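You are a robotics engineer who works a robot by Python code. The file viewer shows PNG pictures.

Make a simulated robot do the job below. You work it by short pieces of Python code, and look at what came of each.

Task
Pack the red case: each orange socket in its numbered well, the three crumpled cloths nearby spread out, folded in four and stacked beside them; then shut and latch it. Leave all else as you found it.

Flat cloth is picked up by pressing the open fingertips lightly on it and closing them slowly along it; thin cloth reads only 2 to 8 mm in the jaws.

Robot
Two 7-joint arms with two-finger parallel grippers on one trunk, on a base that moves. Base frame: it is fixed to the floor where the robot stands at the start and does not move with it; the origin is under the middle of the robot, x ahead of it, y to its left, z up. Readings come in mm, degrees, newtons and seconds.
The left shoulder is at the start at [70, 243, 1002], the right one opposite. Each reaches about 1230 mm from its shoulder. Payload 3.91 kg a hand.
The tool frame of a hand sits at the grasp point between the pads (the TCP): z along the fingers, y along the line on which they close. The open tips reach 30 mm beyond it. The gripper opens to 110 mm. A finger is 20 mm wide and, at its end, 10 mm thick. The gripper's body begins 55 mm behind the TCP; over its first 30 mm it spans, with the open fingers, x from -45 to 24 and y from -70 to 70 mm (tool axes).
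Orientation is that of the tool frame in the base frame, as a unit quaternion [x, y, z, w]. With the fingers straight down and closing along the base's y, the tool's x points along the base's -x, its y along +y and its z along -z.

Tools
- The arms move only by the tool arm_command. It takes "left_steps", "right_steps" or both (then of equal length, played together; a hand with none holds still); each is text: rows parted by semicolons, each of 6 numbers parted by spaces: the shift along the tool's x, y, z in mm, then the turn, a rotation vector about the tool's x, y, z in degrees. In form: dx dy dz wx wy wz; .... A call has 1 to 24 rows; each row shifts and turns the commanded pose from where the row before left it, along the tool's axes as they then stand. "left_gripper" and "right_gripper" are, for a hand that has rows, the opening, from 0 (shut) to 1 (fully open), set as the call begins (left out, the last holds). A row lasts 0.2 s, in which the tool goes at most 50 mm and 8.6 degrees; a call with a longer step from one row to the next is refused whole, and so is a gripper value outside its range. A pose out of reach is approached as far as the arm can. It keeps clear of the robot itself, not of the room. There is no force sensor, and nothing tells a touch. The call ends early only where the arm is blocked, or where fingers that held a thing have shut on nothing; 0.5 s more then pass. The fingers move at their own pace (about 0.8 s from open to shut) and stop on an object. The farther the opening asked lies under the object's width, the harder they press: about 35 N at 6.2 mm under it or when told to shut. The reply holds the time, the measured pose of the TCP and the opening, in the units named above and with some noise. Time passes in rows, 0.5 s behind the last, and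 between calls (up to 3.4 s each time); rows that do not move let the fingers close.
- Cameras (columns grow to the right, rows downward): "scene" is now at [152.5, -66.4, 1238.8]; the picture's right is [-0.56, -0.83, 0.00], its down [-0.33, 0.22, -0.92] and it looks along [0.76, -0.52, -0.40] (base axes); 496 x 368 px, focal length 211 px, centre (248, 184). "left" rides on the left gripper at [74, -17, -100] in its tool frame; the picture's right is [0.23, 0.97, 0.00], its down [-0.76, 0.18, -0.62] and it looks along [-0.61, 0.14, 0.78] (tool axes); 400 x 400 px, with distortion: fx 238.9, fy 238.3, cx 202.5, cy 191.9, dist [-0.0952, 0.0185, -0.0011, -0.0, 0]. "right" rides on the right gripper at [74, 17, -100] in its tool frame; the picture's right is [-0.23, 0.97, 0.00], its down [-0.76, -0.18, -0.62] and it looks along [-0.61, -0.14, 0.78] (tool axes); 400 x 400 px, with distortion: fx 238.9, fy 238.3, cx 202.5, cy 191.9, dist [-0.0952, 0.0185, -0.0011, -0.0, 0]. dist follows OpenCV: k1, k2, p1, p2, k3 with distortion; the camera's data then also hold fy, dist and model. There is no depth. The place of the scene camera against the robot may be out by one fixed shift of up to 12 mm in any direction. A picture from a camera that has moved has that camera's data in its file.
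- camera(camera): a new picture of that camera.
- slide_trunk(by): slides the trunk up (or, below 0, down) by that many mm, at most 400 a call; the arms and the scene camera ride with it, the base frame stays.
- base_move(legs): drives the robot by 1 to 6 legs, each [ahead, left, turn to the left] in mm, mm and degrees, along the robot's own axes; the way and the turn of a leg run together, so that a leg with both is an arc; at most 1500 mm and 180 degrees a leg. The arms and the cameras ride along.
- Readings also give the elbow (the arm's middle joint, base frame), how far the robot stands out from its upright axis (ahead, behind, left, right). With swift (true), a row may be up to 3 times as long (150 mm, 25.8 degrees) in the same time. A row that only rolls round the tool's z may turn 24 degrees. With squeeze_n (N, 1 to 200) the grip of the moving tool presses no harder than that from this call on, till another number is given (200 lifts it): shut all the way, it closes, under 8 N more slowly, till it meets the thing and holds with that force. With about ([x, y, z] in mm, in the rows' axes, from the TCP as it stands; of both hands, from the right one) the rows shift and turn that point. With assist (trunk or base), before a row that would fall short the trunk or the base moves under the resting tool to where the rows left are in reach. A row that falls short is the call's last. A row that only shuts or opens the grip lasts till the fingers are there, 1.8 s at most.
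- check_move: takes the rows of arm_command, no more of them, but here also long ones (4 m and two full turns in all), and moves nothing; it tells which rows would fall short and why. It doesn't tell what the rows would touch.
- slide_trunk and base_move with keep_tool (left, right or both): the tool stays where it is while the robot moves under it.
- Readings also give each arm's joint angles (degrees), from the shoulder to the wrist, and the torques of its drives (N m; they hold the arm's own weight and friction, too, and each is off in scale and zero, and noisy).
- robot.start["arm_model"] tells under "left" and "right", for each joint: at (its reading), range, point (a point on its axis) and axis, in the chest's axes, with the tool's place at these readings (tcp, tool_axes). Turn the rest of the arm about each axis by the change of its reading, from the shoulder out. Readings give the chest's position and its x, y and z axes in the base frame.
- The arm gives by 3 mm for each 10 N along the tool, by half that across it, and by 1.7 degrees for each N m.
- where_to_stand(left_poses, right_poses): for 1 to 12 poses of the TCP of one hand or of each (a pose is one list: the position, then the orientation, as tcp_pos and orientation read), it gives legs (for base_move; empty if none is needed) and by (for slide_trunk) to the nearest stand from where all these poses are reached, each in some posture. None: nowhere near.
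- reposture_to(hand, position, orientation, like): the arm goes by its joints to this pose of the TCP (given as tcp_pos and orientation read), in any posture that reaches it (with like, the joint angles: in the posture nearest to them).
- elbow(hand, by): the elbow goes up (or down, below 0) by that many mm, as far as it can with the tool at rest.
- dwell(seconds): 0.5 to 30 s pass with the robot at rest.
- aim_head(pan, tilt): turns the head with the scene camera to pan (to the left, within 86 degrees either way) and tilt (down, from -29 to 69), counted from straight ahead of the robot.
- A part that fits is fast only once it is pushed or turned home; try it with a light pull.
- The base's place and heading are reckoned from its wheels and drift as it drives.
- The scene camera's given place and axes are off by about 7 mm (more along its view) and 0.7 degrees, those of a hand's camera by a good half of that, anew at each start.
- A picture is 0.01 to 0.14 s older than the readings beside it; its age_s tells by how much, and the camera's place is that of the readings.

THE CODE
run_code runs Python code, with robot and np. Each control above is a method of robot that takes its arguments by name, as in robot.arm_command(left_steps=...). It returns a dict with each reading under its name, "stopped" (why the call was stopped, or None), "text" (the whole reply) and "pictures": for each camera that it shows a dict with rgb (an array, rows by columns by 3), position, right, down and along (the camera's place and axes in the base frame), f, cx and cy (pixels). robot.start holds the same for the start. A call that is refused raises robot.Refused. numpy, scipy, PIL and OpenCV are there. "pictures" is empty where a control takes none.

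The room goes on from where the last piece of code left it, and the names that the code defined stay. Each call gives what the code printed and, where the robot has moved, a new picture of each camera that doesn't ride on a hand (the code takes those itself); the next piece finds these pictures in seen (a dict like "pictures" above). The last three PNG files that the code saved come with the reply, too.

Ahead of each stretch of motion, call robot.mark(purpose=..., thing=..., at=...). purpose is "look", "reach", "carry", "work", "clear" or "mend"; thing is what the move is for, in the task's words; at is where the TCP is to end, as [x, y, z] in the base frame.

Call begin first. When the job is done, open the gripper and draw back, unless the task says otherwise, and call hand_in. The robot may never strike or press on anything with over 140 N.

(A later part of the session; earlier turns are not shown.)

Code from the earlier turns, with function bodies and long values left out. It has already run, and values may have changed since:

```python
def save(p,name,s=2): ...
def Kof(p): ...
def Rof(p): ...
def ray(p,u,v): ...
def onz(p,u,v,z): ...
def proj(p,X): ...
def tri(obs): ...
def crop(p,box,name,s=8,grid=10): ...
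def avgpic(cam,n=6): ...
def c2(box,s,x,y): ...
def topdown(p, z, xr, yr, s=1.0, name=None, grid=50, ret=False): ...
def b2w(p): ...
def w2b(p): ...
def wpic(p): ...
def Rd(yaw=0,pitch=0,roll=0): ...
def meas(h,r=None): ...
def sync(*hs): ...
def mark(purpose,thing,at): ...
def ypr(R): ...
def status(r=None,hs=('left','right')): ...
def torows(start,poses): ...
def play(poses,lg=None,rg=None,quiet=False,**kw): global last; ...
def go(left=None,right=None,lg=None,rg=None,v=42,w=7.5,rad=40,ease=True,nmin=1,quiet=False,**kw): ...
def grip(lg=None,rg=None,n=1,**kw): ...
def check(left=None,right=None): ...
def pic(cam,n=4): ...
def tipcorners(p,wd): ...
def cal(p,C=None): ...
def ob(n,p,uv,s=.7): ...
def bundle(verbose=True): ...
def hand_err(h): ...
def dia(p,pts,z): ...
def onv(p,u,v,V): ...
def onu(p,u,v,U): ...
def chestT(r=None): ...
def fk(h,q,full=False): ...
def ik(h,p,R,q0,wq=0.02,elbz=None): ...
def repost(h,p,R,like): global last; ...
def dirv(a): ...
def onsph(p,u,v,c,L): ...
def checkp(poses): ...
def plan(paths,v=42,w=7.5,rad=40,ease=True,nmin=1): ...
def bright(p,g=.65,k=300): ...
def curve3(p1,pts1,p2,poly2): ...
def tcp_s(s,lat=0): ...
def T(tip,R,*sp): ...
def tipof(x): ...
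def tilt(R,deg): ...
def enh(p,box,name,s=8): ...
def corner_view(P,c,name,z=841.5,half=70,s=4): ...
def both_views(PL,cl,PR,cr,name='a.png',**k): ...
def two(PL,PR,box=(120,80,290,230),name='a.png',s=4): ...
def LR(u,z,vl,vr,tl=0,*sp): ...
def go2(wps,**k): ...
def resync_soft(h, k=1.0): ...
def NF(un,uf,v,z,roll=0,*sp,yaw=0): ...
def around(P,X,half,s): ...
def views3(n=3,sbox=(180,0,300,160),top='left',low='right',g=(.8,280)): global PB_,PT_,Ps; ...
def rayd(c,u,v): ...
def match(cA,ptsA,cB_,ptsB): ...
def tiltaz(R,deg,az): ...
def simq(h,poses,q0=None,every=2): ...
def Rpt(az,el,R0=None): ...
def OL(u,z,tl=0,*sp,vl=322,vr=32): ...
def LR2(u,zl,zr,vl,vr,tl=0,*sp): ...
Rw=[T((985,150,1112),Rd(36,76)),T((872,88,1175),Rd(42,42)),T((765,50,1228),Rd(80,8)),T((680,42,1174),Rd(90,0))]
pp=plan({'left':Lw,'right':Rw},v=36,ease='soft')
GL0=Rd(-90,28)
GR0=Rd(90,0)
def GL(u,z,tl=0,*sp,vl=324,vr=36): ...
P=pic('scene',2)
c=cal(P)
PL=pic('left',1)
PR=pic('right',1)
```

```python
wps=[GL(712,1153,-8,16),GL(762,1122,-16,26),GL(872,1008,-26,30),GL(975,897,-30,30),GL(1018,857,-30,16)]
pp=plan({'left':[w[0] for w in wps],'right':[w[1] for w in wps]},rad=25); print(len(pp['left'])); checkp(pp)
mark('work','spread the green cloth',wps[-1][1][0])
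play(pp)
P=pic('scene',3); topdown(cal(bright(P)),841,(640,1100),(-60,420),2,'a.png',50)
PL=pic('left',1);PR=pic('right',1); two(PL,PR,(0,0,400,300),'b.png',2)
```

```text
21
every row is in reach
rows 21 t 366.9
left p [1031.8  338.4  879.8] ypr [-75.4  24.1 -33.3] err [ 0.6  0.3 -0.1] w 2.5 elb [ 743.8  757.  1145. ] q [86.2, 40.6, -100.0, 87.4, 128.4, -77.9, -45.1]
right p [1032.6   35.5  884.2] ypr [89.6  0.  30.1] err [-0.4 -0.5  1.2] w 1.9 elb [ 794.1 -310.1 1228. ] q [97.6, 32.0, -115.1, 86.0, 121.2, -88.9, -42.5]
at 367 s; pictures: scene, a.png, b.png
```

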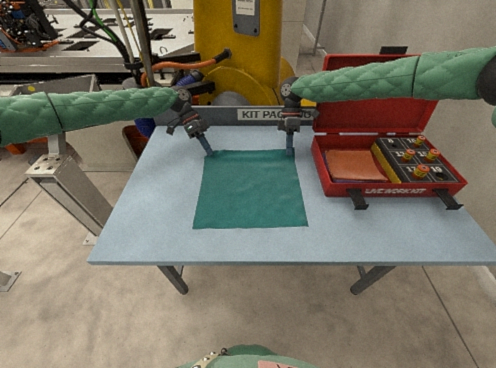

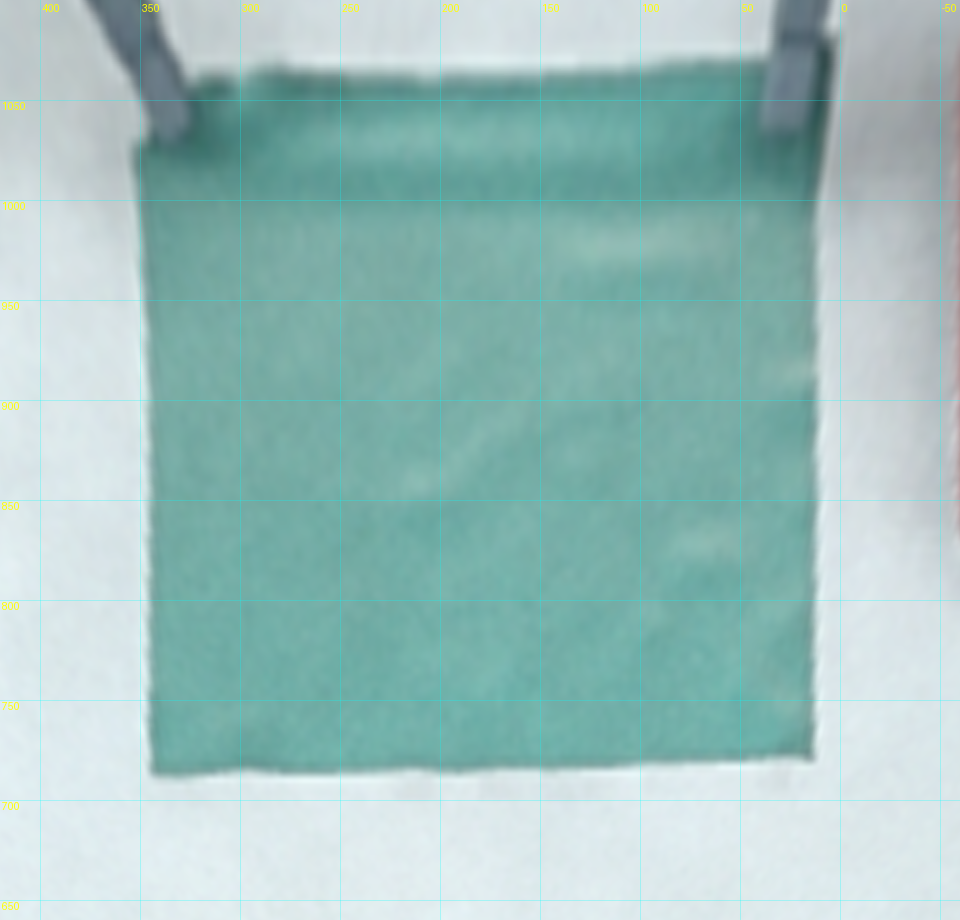

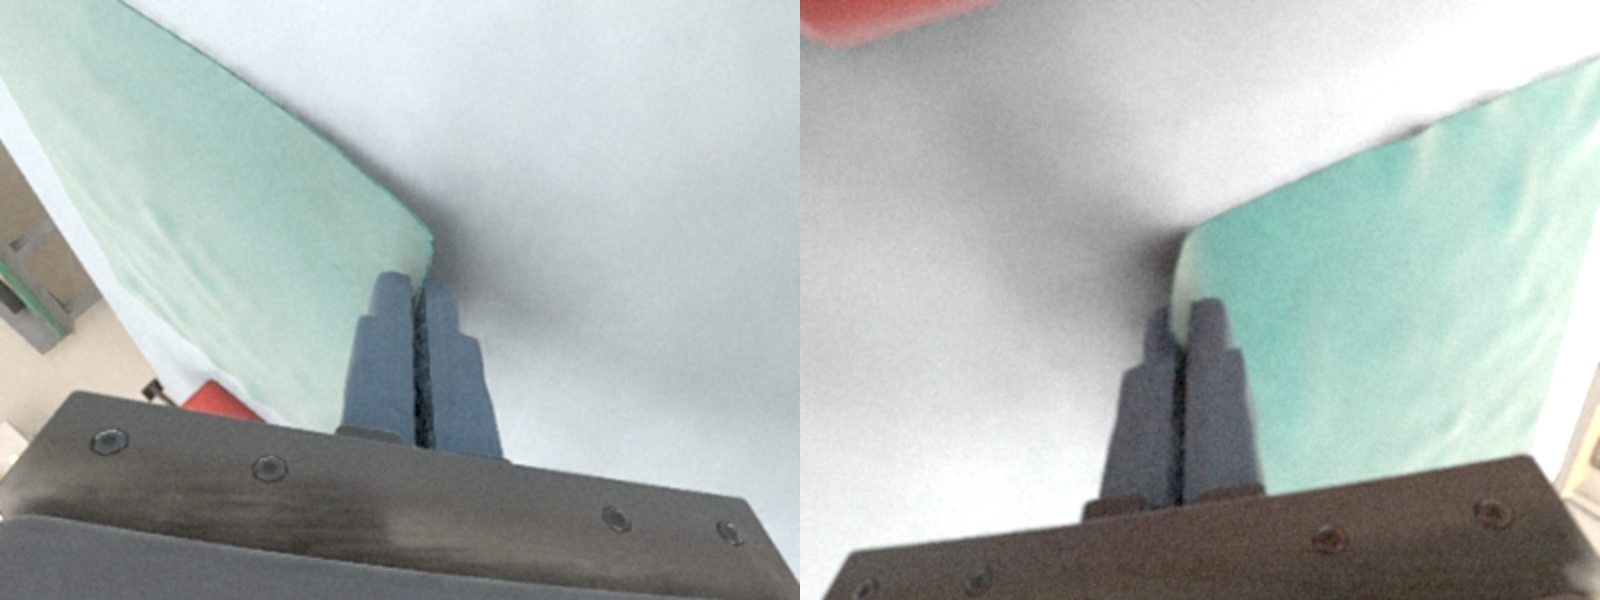

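```python
mark('clear','green cloth',GL(1048,885,-26)[1][0])
go2([GL(1024,859,-30,4)],lg=24,rg=24,ease=False,nmin=2,quiet=True,squeeze_n=200)
Lp=[GL(1046,864,-29,12)[0],GL(1050,895,-24,25)[0],T((1010,310,945),tilt(Rd(-72,20),-14)),T((840,235,960),Rd(-25,0)),T((732,179,905),Rd(0))]
Rp=[GL(1046,864,-29,12)[1],GL(1050,895,-24,25)[1],T((1045,55,935),tilt(Rd(76,0),-14)),T((1040,130,945),Rd(30,0)),T((1036,181,905),Rd(0))]
pp=plan({'left':Lp,'right':Rp},rad=25); print(len(pp['left'])); checkp(pp)
n=6
play({h:pp[h][:n] for h in pp},quiet=True)
mark('reach','middle line of the green cloth',Rp[-1][0])
play({h:pp[h][n:] for h in pp},lg=52,rg=52)
P=pic('scene',3); topdown(cal(bright(P)),841,(640,1100),(-60,420),2,'a.png',50)
PL=pic('left',2);PR=pic('right',2); two(PL,PR,(0,0,400,300),'b.png',2)
```

```text
18
every row is in reach
rows 12 t 372.4
left p [732.3 179.2 935.9] ypr [-0.1 -0.3  0.1] err [0.3 0.2 0.9] w 51.5 elb [ 792.5  628.1 1341. ] q [110.2, 24.6, -116.1, 133.4, 91.8, -65.2, 103.6]
right p [1036.   180.1  936.3] ypr [-0.3  0.   0.1] err [-0.  -0.9  1.3] w 52.1 elb [ 807.6 -217.  1350. ] q [111.3, 21.0, -124.2, 96.9, 108.3, -62.7, 66.4]
at 372 s; pictures: scene, a.png, b.png
```

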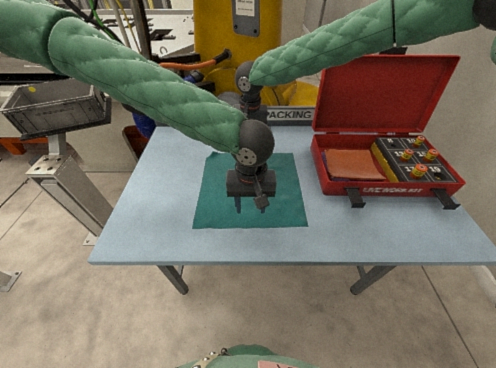

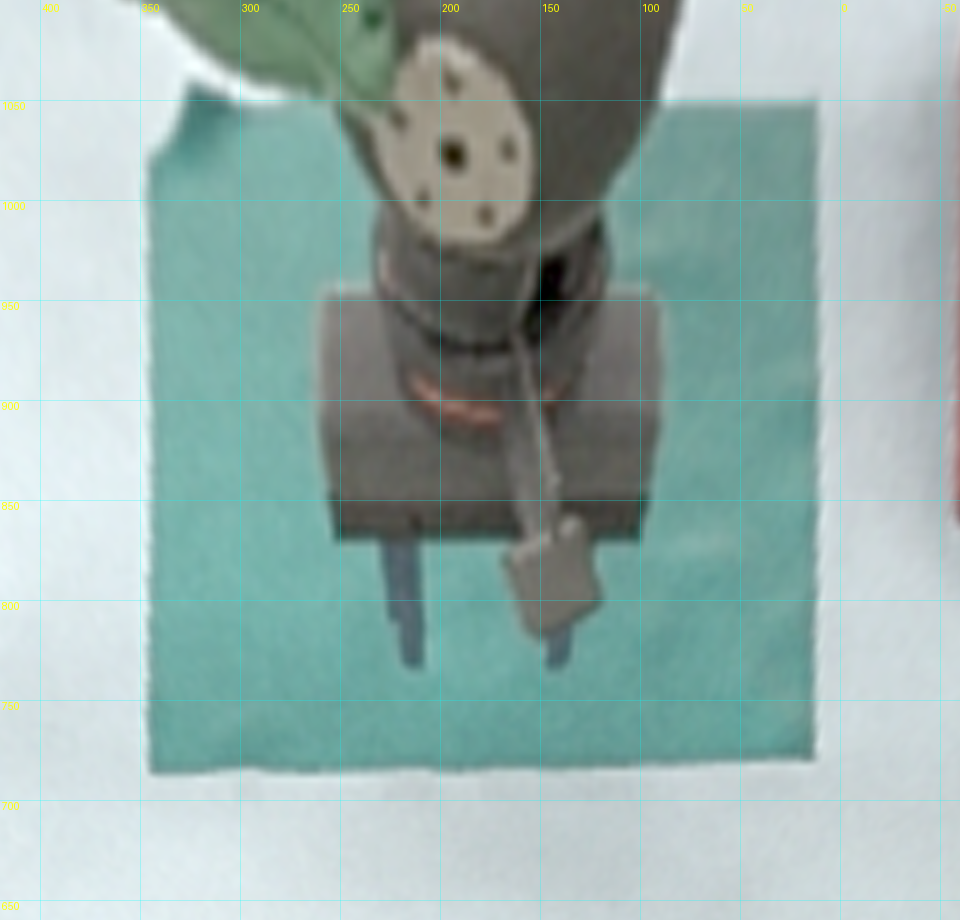

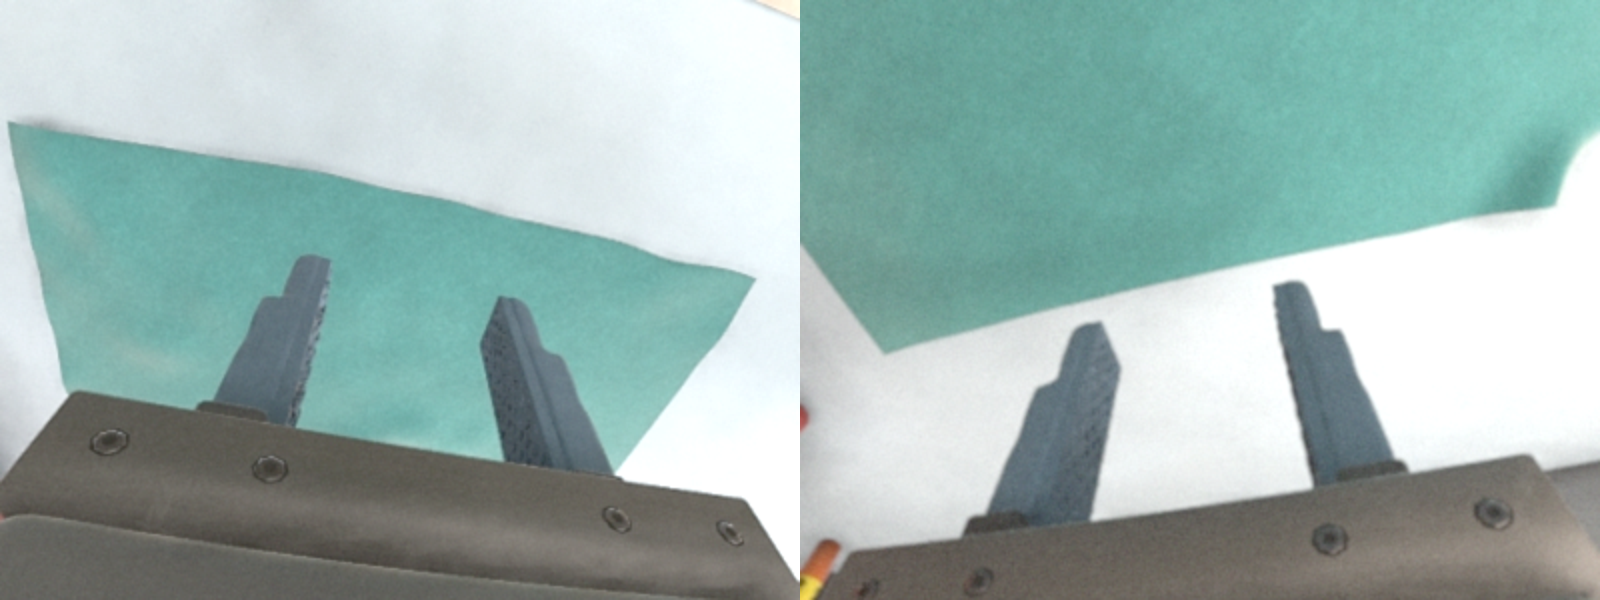

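```python
cl,cr,c=cal(PL),cal(PR),cal(P)
print('near R',onz(cl,4,60.5,842),'near L',onz(cl,377.5,139.5,841),'near mid',onz(cl,210,99,841))
print('far R',onz(cr,43,176.5,841),'far mid',onz(cr,200,138,841),'left edge',onz(cr,398,67,841))
q=proj(c,np.array([1058,325,841.]))[0]; print(q,tri([(c,q[0],q[1]),(cr,378,103)]))
crop(bright(P),(195,135,235,175),'a.png',16)
```

```text
near R [721.   18.3 842. ] near L [716.4 345.2 841. ] near mid [718.8 182.1 841. ]
far R [1053.3   15.5  841. ] far mid [1051.3  180.1  841. ] left edge [1025.6  344.   841. ]
[212.5 151.1] (array([1045.5,  323.3,  852.8]), [1.7, 1.7])
at 372 s; pictures: a.png
```

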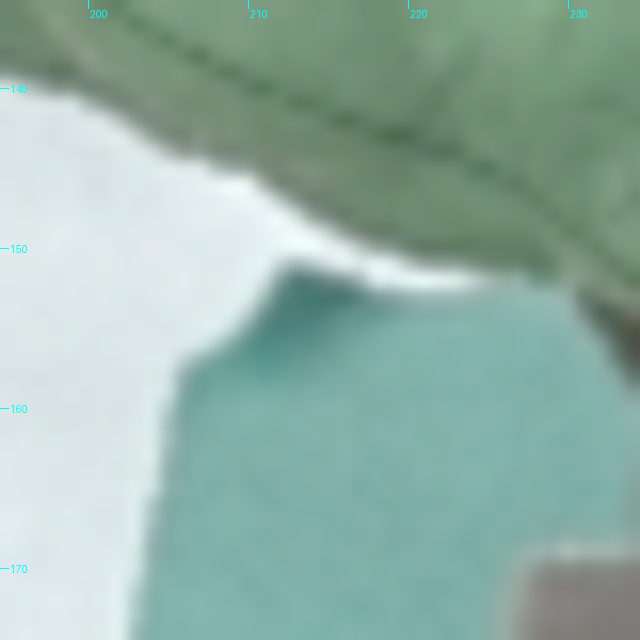

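```python
PR=pic('right',6); crop(PR,(320,40,400,130),'a.png',11)
im=PR['rgb'].astype(float)[40:130,320:400]; g=im.mean(2); lo,hi=np.percentile(g,1),np.percentile(g,99.5)
from PIL import Image
Image.fromarray((np.clip((im-60)/(255-60),0,1)**1.3*255).astype('uint8')).resize((880,990),Image.BICUBIC).save('b.png')
```

```text
at 372 s; pictures: a.png, b.png
```

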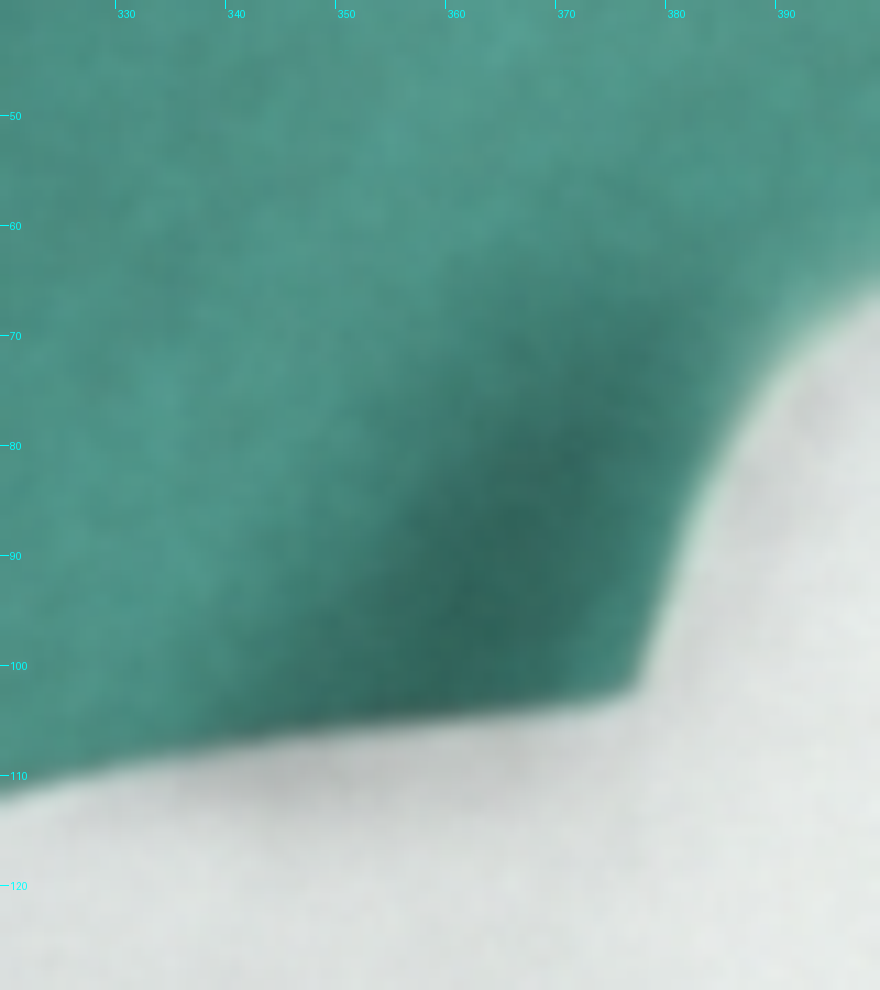

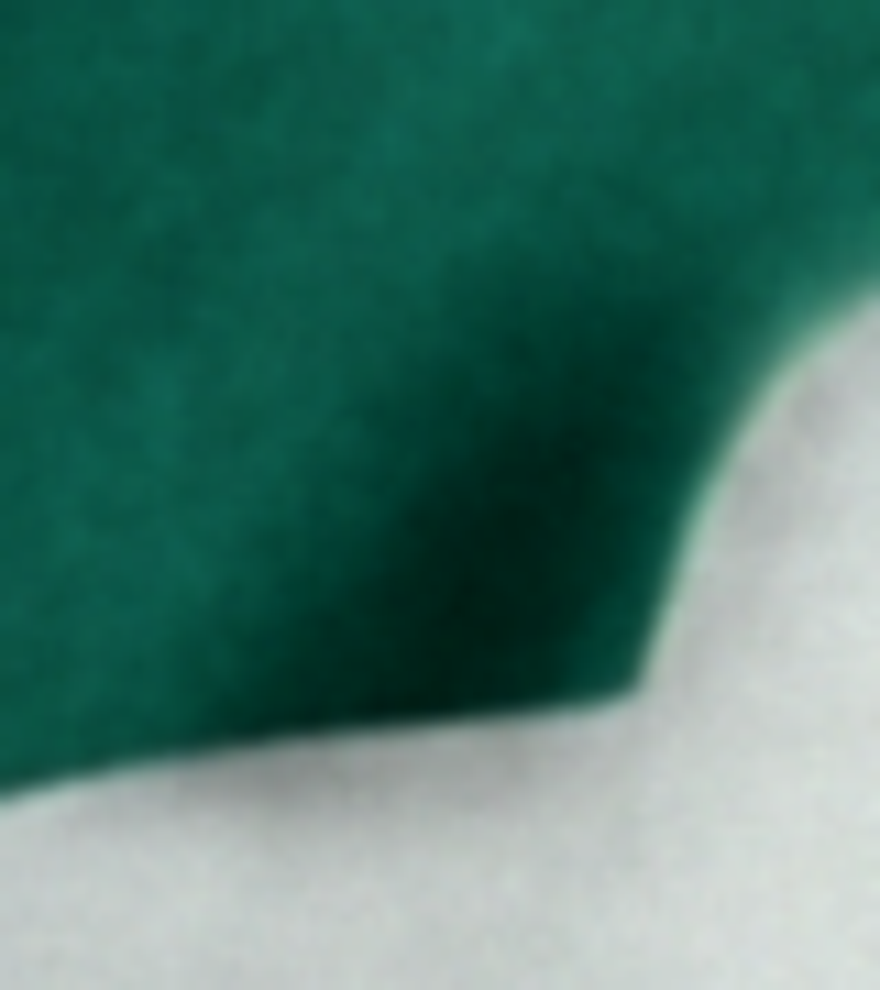

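```python
mark('reach','middle line of the green cloth',[1036.5,181,869])
go(left=[T((734,181.8,855),Rd(0)),T((734,181.8,839),Rd(0),8)],right=[T((1036.5,181,855),Rd(0)),T((1036.5,181,839),Rd(0),8)],v=30,rad=0,quiet=True)
mark('work','fold the green cloth',[1036.5,181,869])
grip(lg=0,rg=0,squeeze_n=25)
PL=pic('left',1);PR=pic('right',1); two(PL,PR,(0,0,400,300),'b.png',2)
```

```text
rows 1 t 376.5
left p [734.5 182.  871.8] ypr [-0.2 -0.1 -0.1] err [0.5 0.2 2.8] w 2.5 elb [ 808.5  619.1 1296. ] q [105.0, 23.5, -120.1, 132.0, 83.8, -63.1, 105.6]
right p [1036.9  179.9  871.7] ypr [-0.3 -0.1  0.1] err [ 0.4 -1.1  2.7] w 2.5 elb [ 822.1 -205.7 1316. ] q [107.2, 19.7, -126.3, 95.4, 105.2, -59.1, 67.2]
at 377 s; pictures: scene, b.png
```

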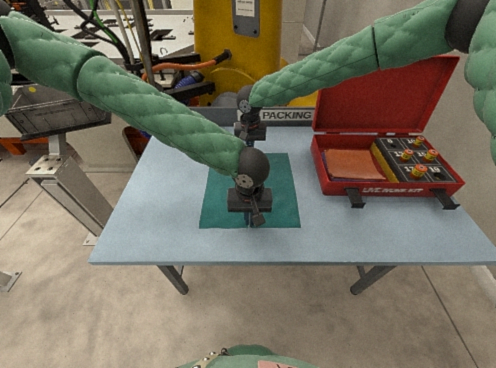

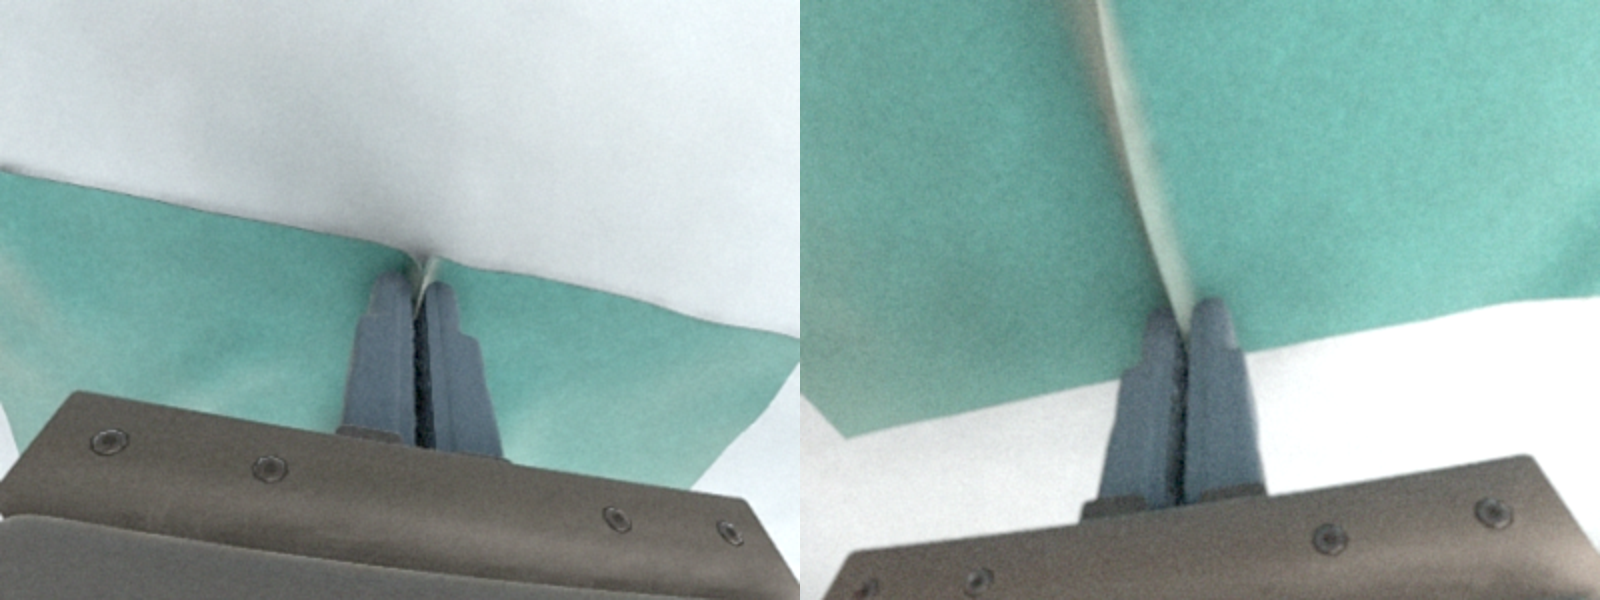

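```python
UN,UF=734,1036.5
mark('work','fold the green cloth',[UF,272,1045])
go2([NF(UN,UF,186,900),NF(UN,UF,225,985),NF(UN,UF,272,1015)],v=30,ease='soft')
P=pic('scene',2); crop(bright(P),(130,60,350,260),'a.png',4)
PL=pic('left',1);PR=pic('right',1); two(PL,PR,(100,0,300,200),'b.png',4)
```

```text
rows 11 t 379.9
left p [ 735.   272.6 1045.1] ypr [-0.2 -0.2 -0.1] err [1.  0.6 0.1] w 2.5 elb [ 699.4  748.3 1390. ] q [119.9, 39.3, -112.6, 138.1, 103.4, -71.6, 91.3]
right p [1036.5  271.3 1046.6] ypr [-0.3 -0.1  0.1] err [-0.  -0.7  1.6] w 2.5 elb [ 806.2 -154.4 1398. ] q [115.7, 14.4, -117.9, 91.4, 115.6, -70.0, 67.1]
at 380 s; pictures: scene, a.png, b.png
```

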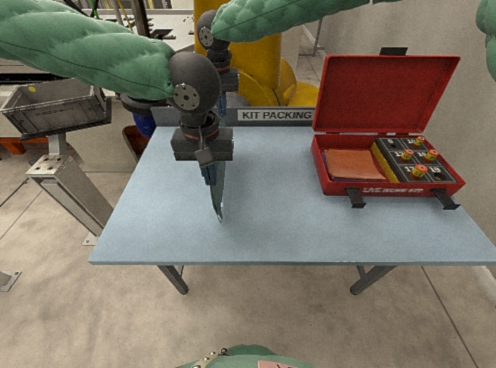

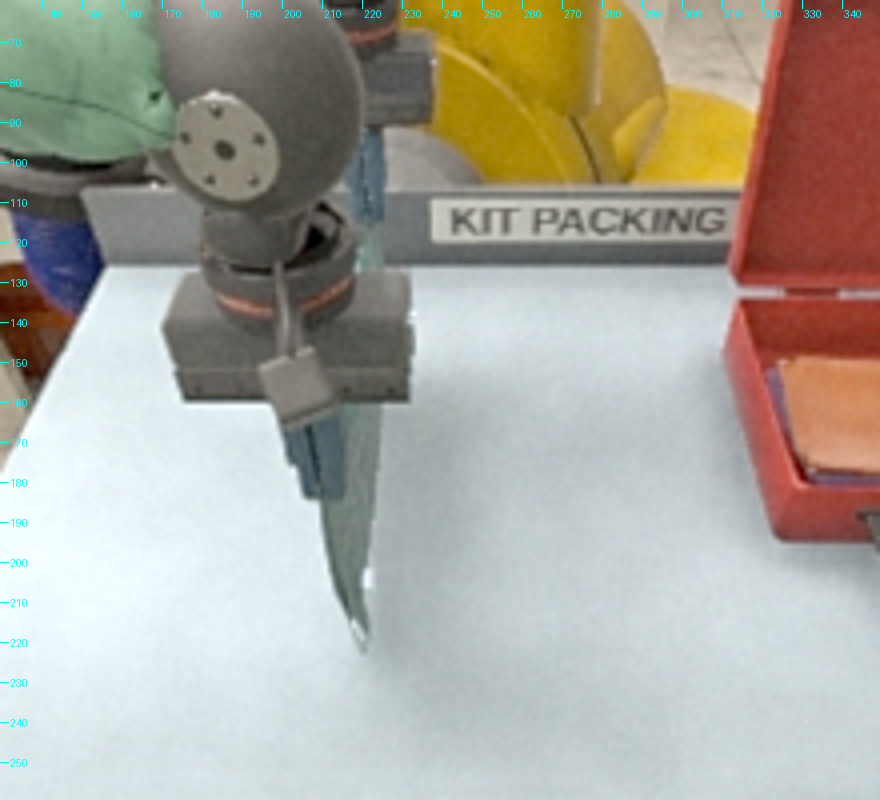

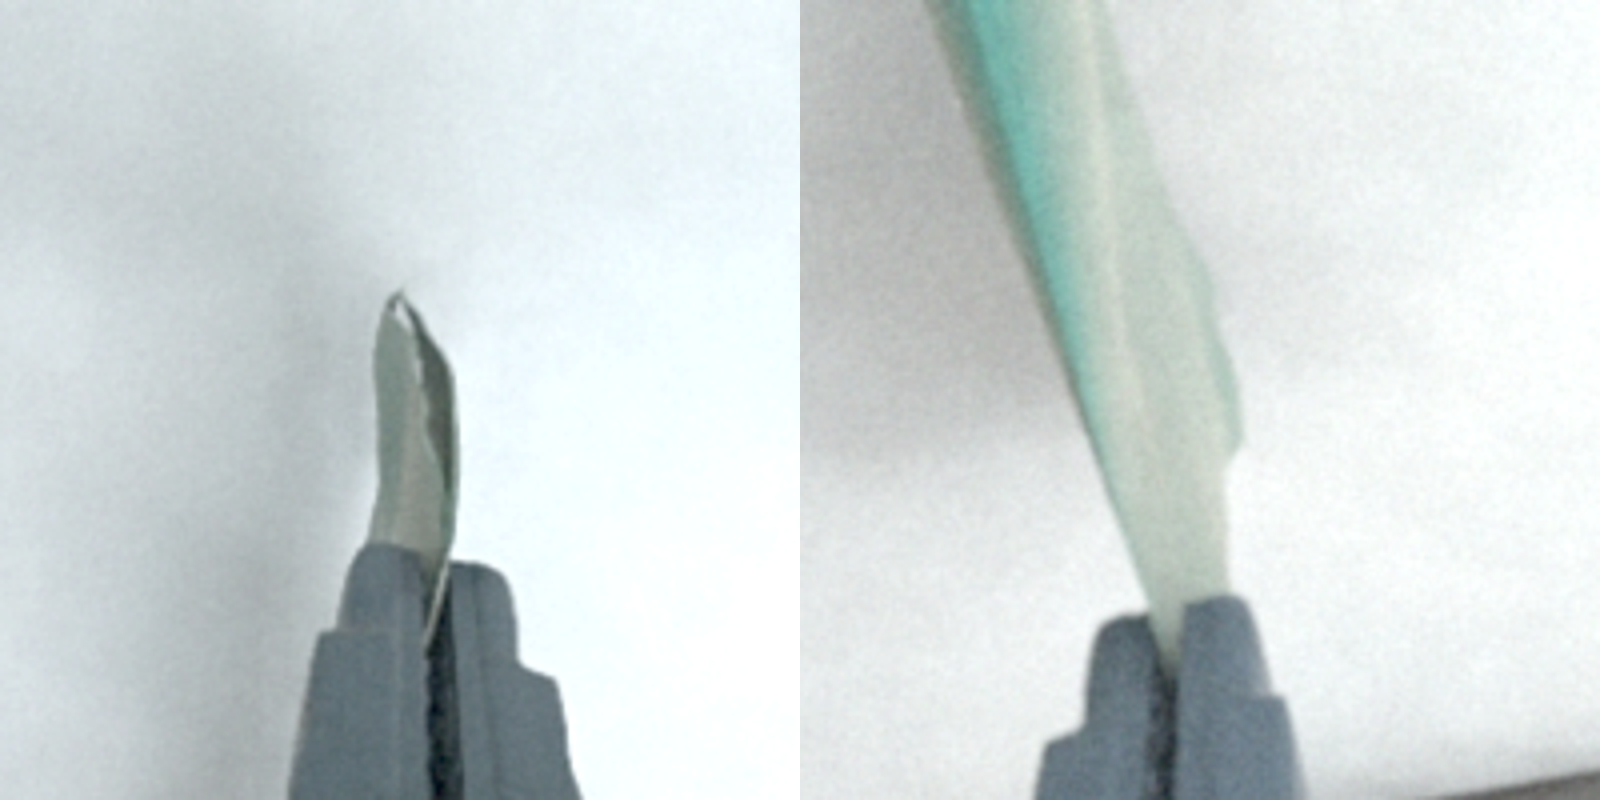

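```python
wps=[NF(UN,UF,236,991,0,20),NF(UN,UF,190,948,8,26),NF(UN,UF,88,854,27,26)]
mark('work','fold the green cloth',wps[-1][1][0])
go2(wps)
P=pic('scene',2); topdown(cal(bright(P)),843,(640,1100),(-20,340),2,'a.png',50)
PL=pic('left',1);PR=pic('right',2); two(PL,PR,(0,0,400,300),'b.png',2)
```

```text
rows 12 t 384.0
left p [734.6  74.2 881. ] ypr [ 0.1 -0.2 26.9] err [ 0.6 -0.2  0.3] w 2.5 elb [ 832.   392.5 1336. ] q [108.4, -0.9, -119.6, 116.3, 103.8, -81.1, 107.1]
right p [1036.4   73.2  881.4] ypr [-0.5 -0.2 26.8] err [-0.1 -1.1  0.7] w 2.5 elb [ 747.  -381.9 1244. ] q [100.6, 40.9, -117.9, 101.0, 112.8, -46.3, 47.9]
at 384 s; pictures: scene, a.png, b.png
```

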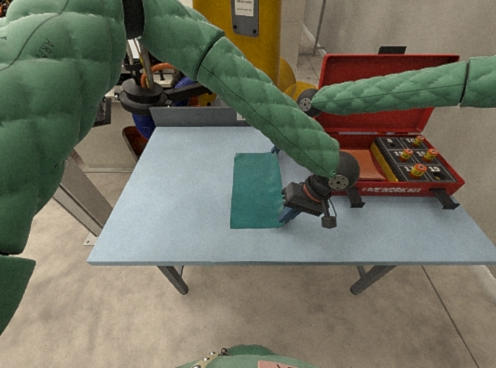

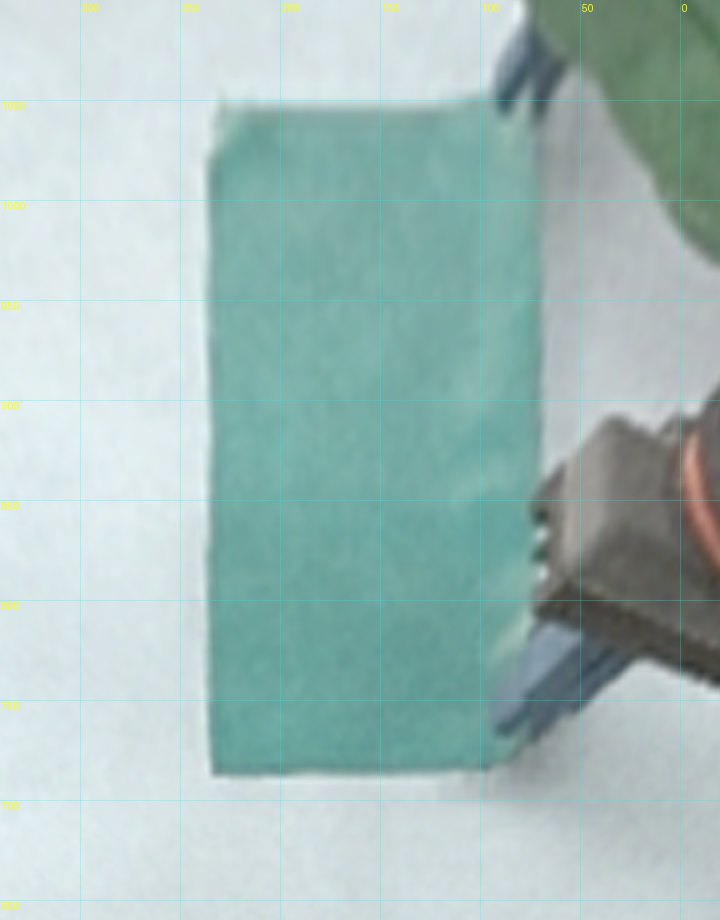

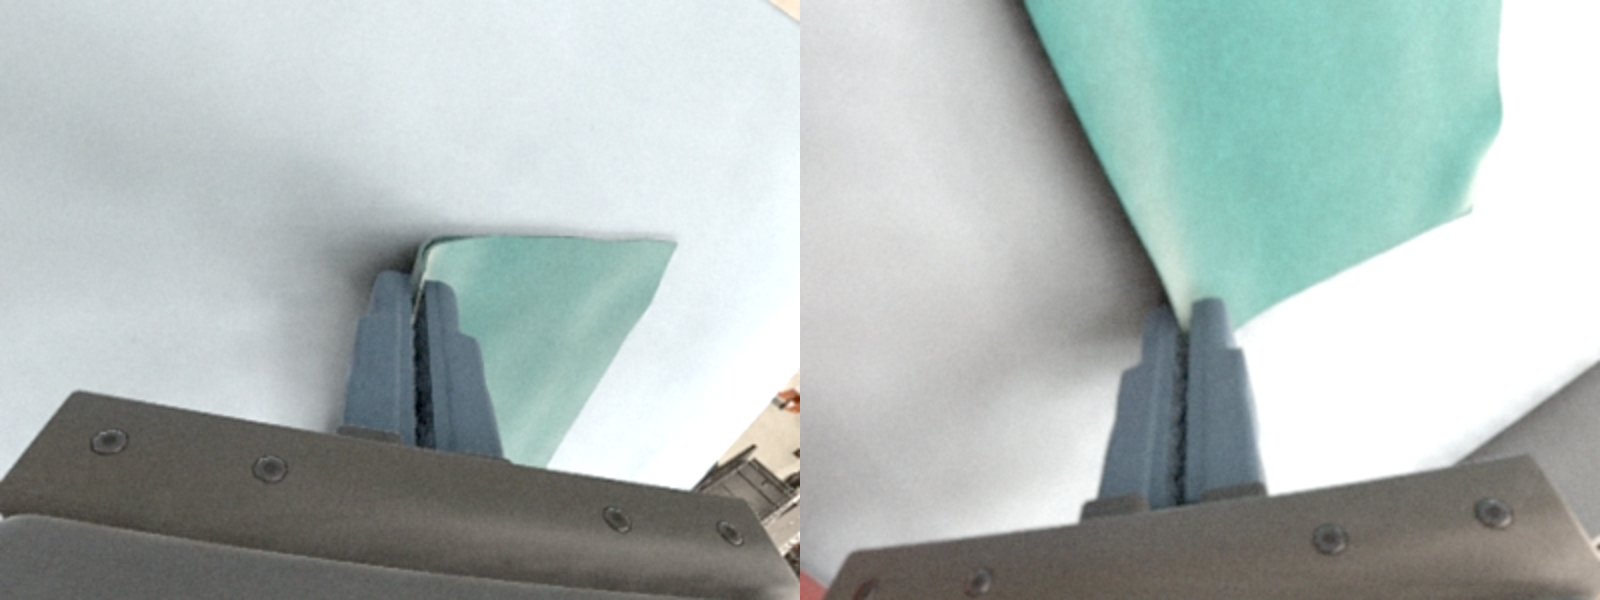

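```python
mark('clear','green cloth',NF(UN,UF,62,895,20)[1][0])
grip(lg=26,rg=26,squeeze_n=200)
Lp=[NF(UN,UF,64,858,27,14)[0],NF(UN,UF,62,895,20,30)[0],T((763,146,930),Rd(-30,0,5)),T((843,217,920),Rd(-82)),T((884,217,893),Rd(-90))]
Rp=[NF(UN,UF,64,858,27,14)[1],NF(UN,UF,62,895,20,30)[1],T((1028,66,925),Rd(25,0,5)),T((952,76,920),Rd(78)),T((884,85,893),Rd(90))]
pp=plan({'left':Lp,'right':Rp},rad=20); print(len(pp['left'])); checkp(pp)
n=5
play({h:pp[h][:n] for h in pp},quiet=True)
mark('reach','middle of the folded green cloth',Rp[-1][0])
play({h:pp[h][n:] for h in pp},lg=60,rg=60)
P=pic('scene',2); topdown(cal(bright(P)),843,(640,1100),(-20,340),2,'a.png',50)
PL=pic('left',3);PR=pic('right',2); two(PL,PR,(0,0,400,300),'b.png',2); crop(PL,(310,100,400,190),'c.png',9)
```

```text
rows 1 t 385.4
left p [734.   74.1 881. ] ypr [ 0.1 -0.3 27. ] err [ 0.  -0.3  0.3] w 25.7 elb [ 833.   392.4 1336. ] q [108.4, -0.9, -119.6, 116.3, 103.9, -81.2, 107.1]
right p [1035.6   74.2  882.5] ypr [-0.2 -0.3 26.9] err [-0.9 -0.2  1.8] w 25.7 elb [ 747.  -381.9 1244. ] q [100.5, 40.9, -117.7, 101.1, 112.9, -46.5, 47.7]
18
every row is in reach
rows 13 t 391.3
left p [883.9 217.4 922.7] ypr [-89.9  -0.   -0.2] err [-0.1  0.4 -0.3] w 59.5 elb [ 781.6  678.8 1292. ] q [105.1, 30.6, -114.4, 117.9, 93.7, -69.3, -6.5]
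right p [883.8  84.8 924.9] ypr [90. -0.  0.] err [-0.2 -0.2  1.9] w 59.5 elb [ 747.  -357.7 1319. ] q [110.2, 37.6, -120.9, 121.3, 94.2, -66.4, -10.9]
at 391 s; pictures: scene, a.png, b.png, c.png
```

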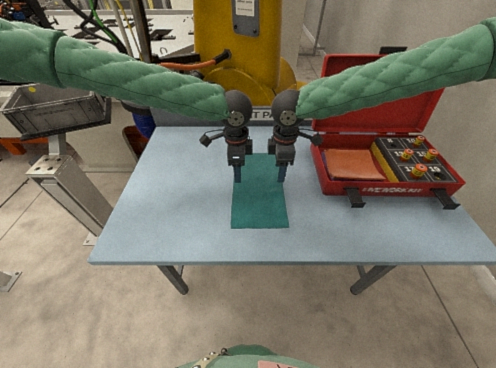

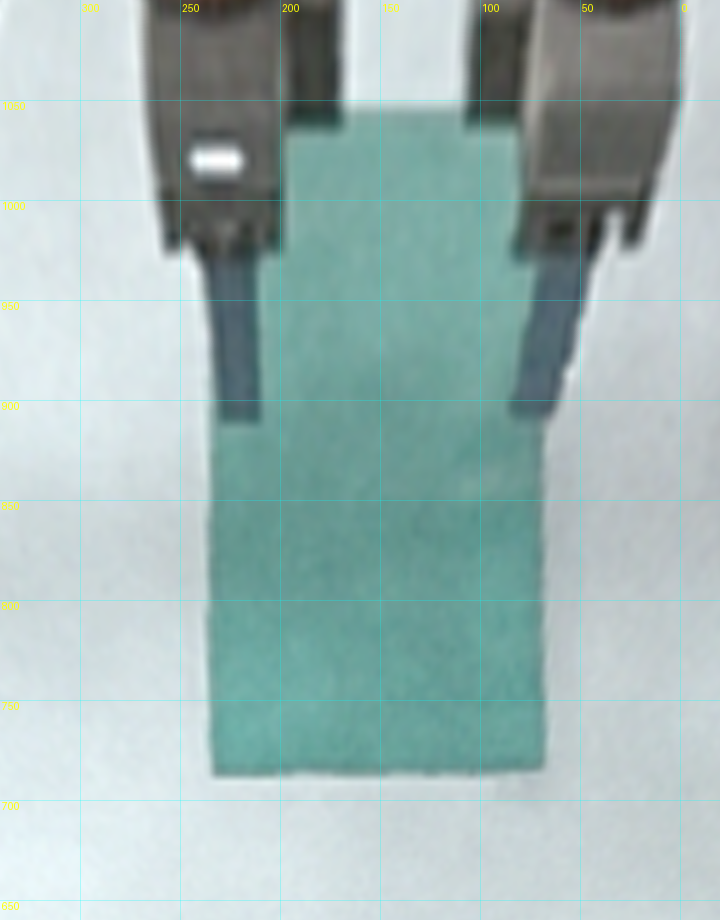

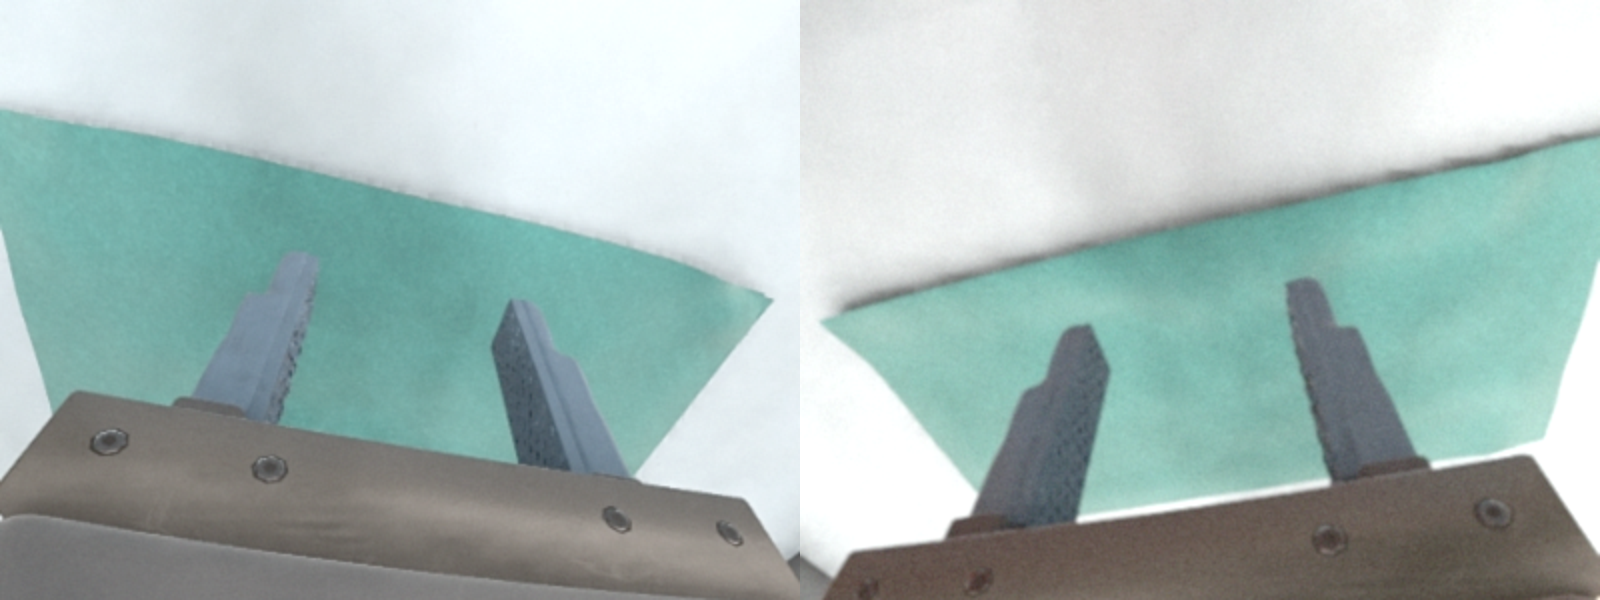

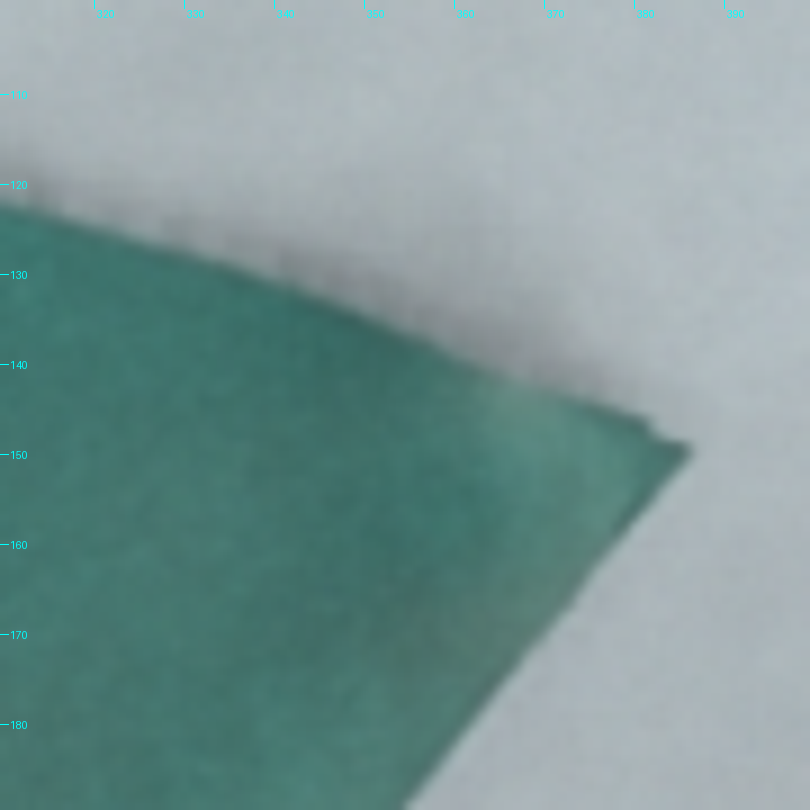

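```python
cl,cr=cal(PL),cal(PR)
print('L: far corner',onz(cl,386,149.5,841),'near end',onz(cl,2,115,843),'edge',onz(cl,200,96,842))
print('R: far crease corner',onz(cr,10,160,847),'near',onz(cr,372,219,842),'edge',onz(cr,200,108,845))
mark('reach','middle of the folded green cloth',[884,85,870])
go2([LR(884,858,216.5,85),LR(884,840,216.5,85,0,8)],v=25,rad=0,quiet=True)
mark('work','fold the green cloth',[884,85,870])
grip(lg=0,rg=0,squeeze_n=25)
PL=pic('left',1);PR=pic('right',1); two(PL,PR,(0,0,400,300),'b.png',2)
```

```text
L: far corner [1050.9  229.6  841. ] near end [719.3 185.9 843. ] edge [876.7 233.8 842. ]
R: far crease corner [1051.2   71.3  847. ] near [714.1 234.5 842. ] edge [876.6  68.6 845. ]
rows 1 t 395.9
left p [884.5 216.3 873.1] ypr [-90.    0.1  -0.1] err [ 0.5 -0.2  3.1] w 2.8 elb [ 791.7  671.5 1264. ] q [101.7, 29.6, -116.5, 116.7, 89.7, -66.9, -5.6]
right p [884.2  84.8 872.3] ypr [89.6  0.3  0.4] err [ 0.2 -0.2  2.3] w 5.0 elb [ 761.  -350.4 1289. ] q [106.3, 36.6, -122.8, 119.9, 90.2, -63.6, -9.7]
at 396 s; pictures: scene, b.png
```

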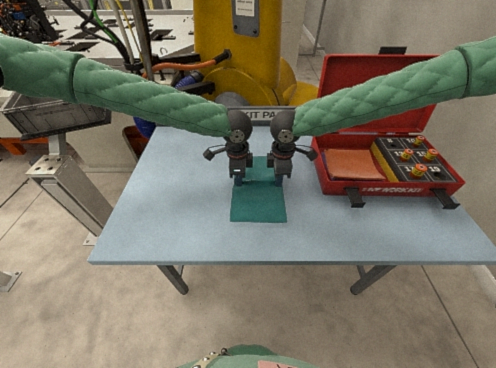

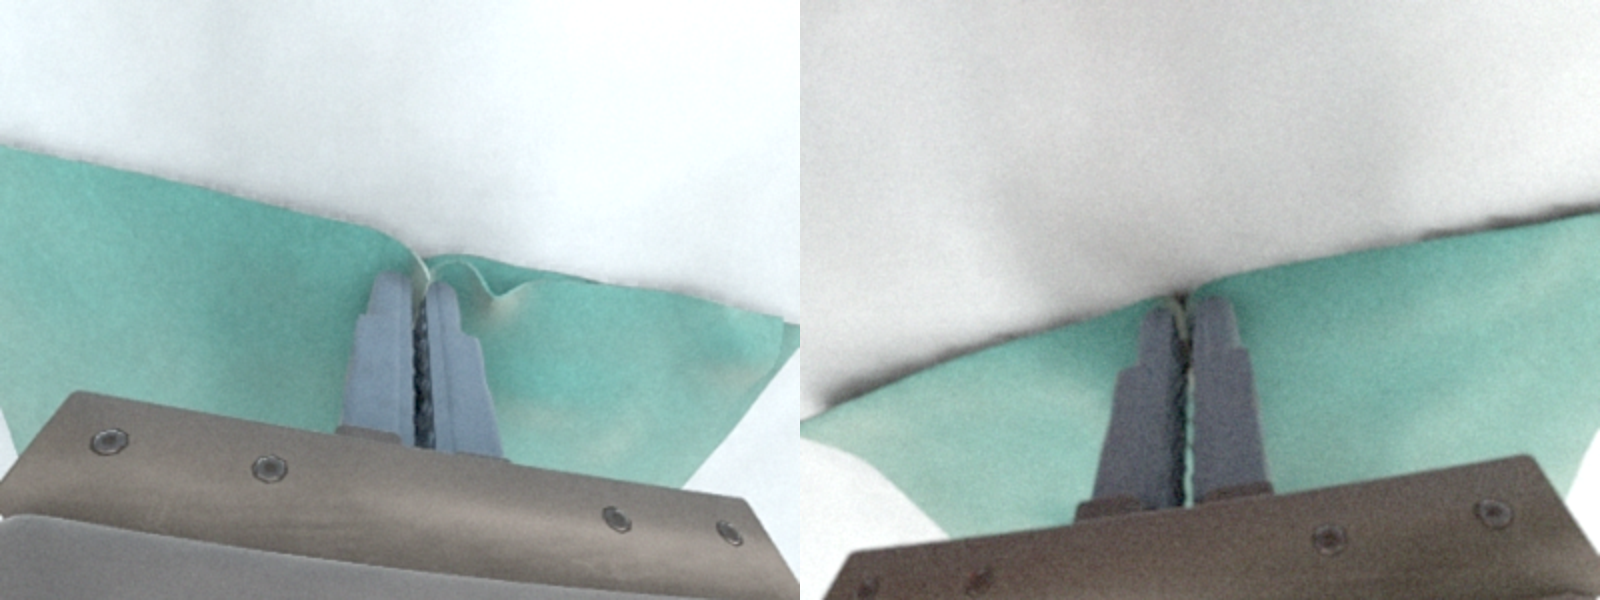

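```python
PL=pic('left',4); crop(bright(PL),(160,95,300,185),'a.png',8)
P=pic('scene',3); topdown(cal(bright(P)),843,(680,1100),(20,300),2.5,'b.png',50)
PR=pic('right',4); crop(bright(PR),(130,110,270,200),'c.png',8)
cl=cal(PL); print('top far corner',onz(cl,392,158,843),'lower',onz(cl,399,162,841)); status()
```

```text
top far corner [1008.5  240.3  843. ] lower [1018.1  238.2  841. ]
left p [884.5 216.3 873.1] ypr [-90.    0.1  -0.1] err [ 0.5 -0.2  3.1] w 2.8 elb [ 791.7  671.5 1264. ] q [101.7, 29.6, -116.5, 116.7, 89.7, -66.9, -5.6]
right p [884.2  84.8 872.3] ypr [89.6  0.3  0.4] err [ 0.2 -0.2  2.3] w 5.0 elb [ 761.  -350.4 1289. ] q [106.3, 36.6, -122.8, 119.9, 90.2, -63.6, -9.7]
at 396 s; pictures: a.png, b.png, c.png
```

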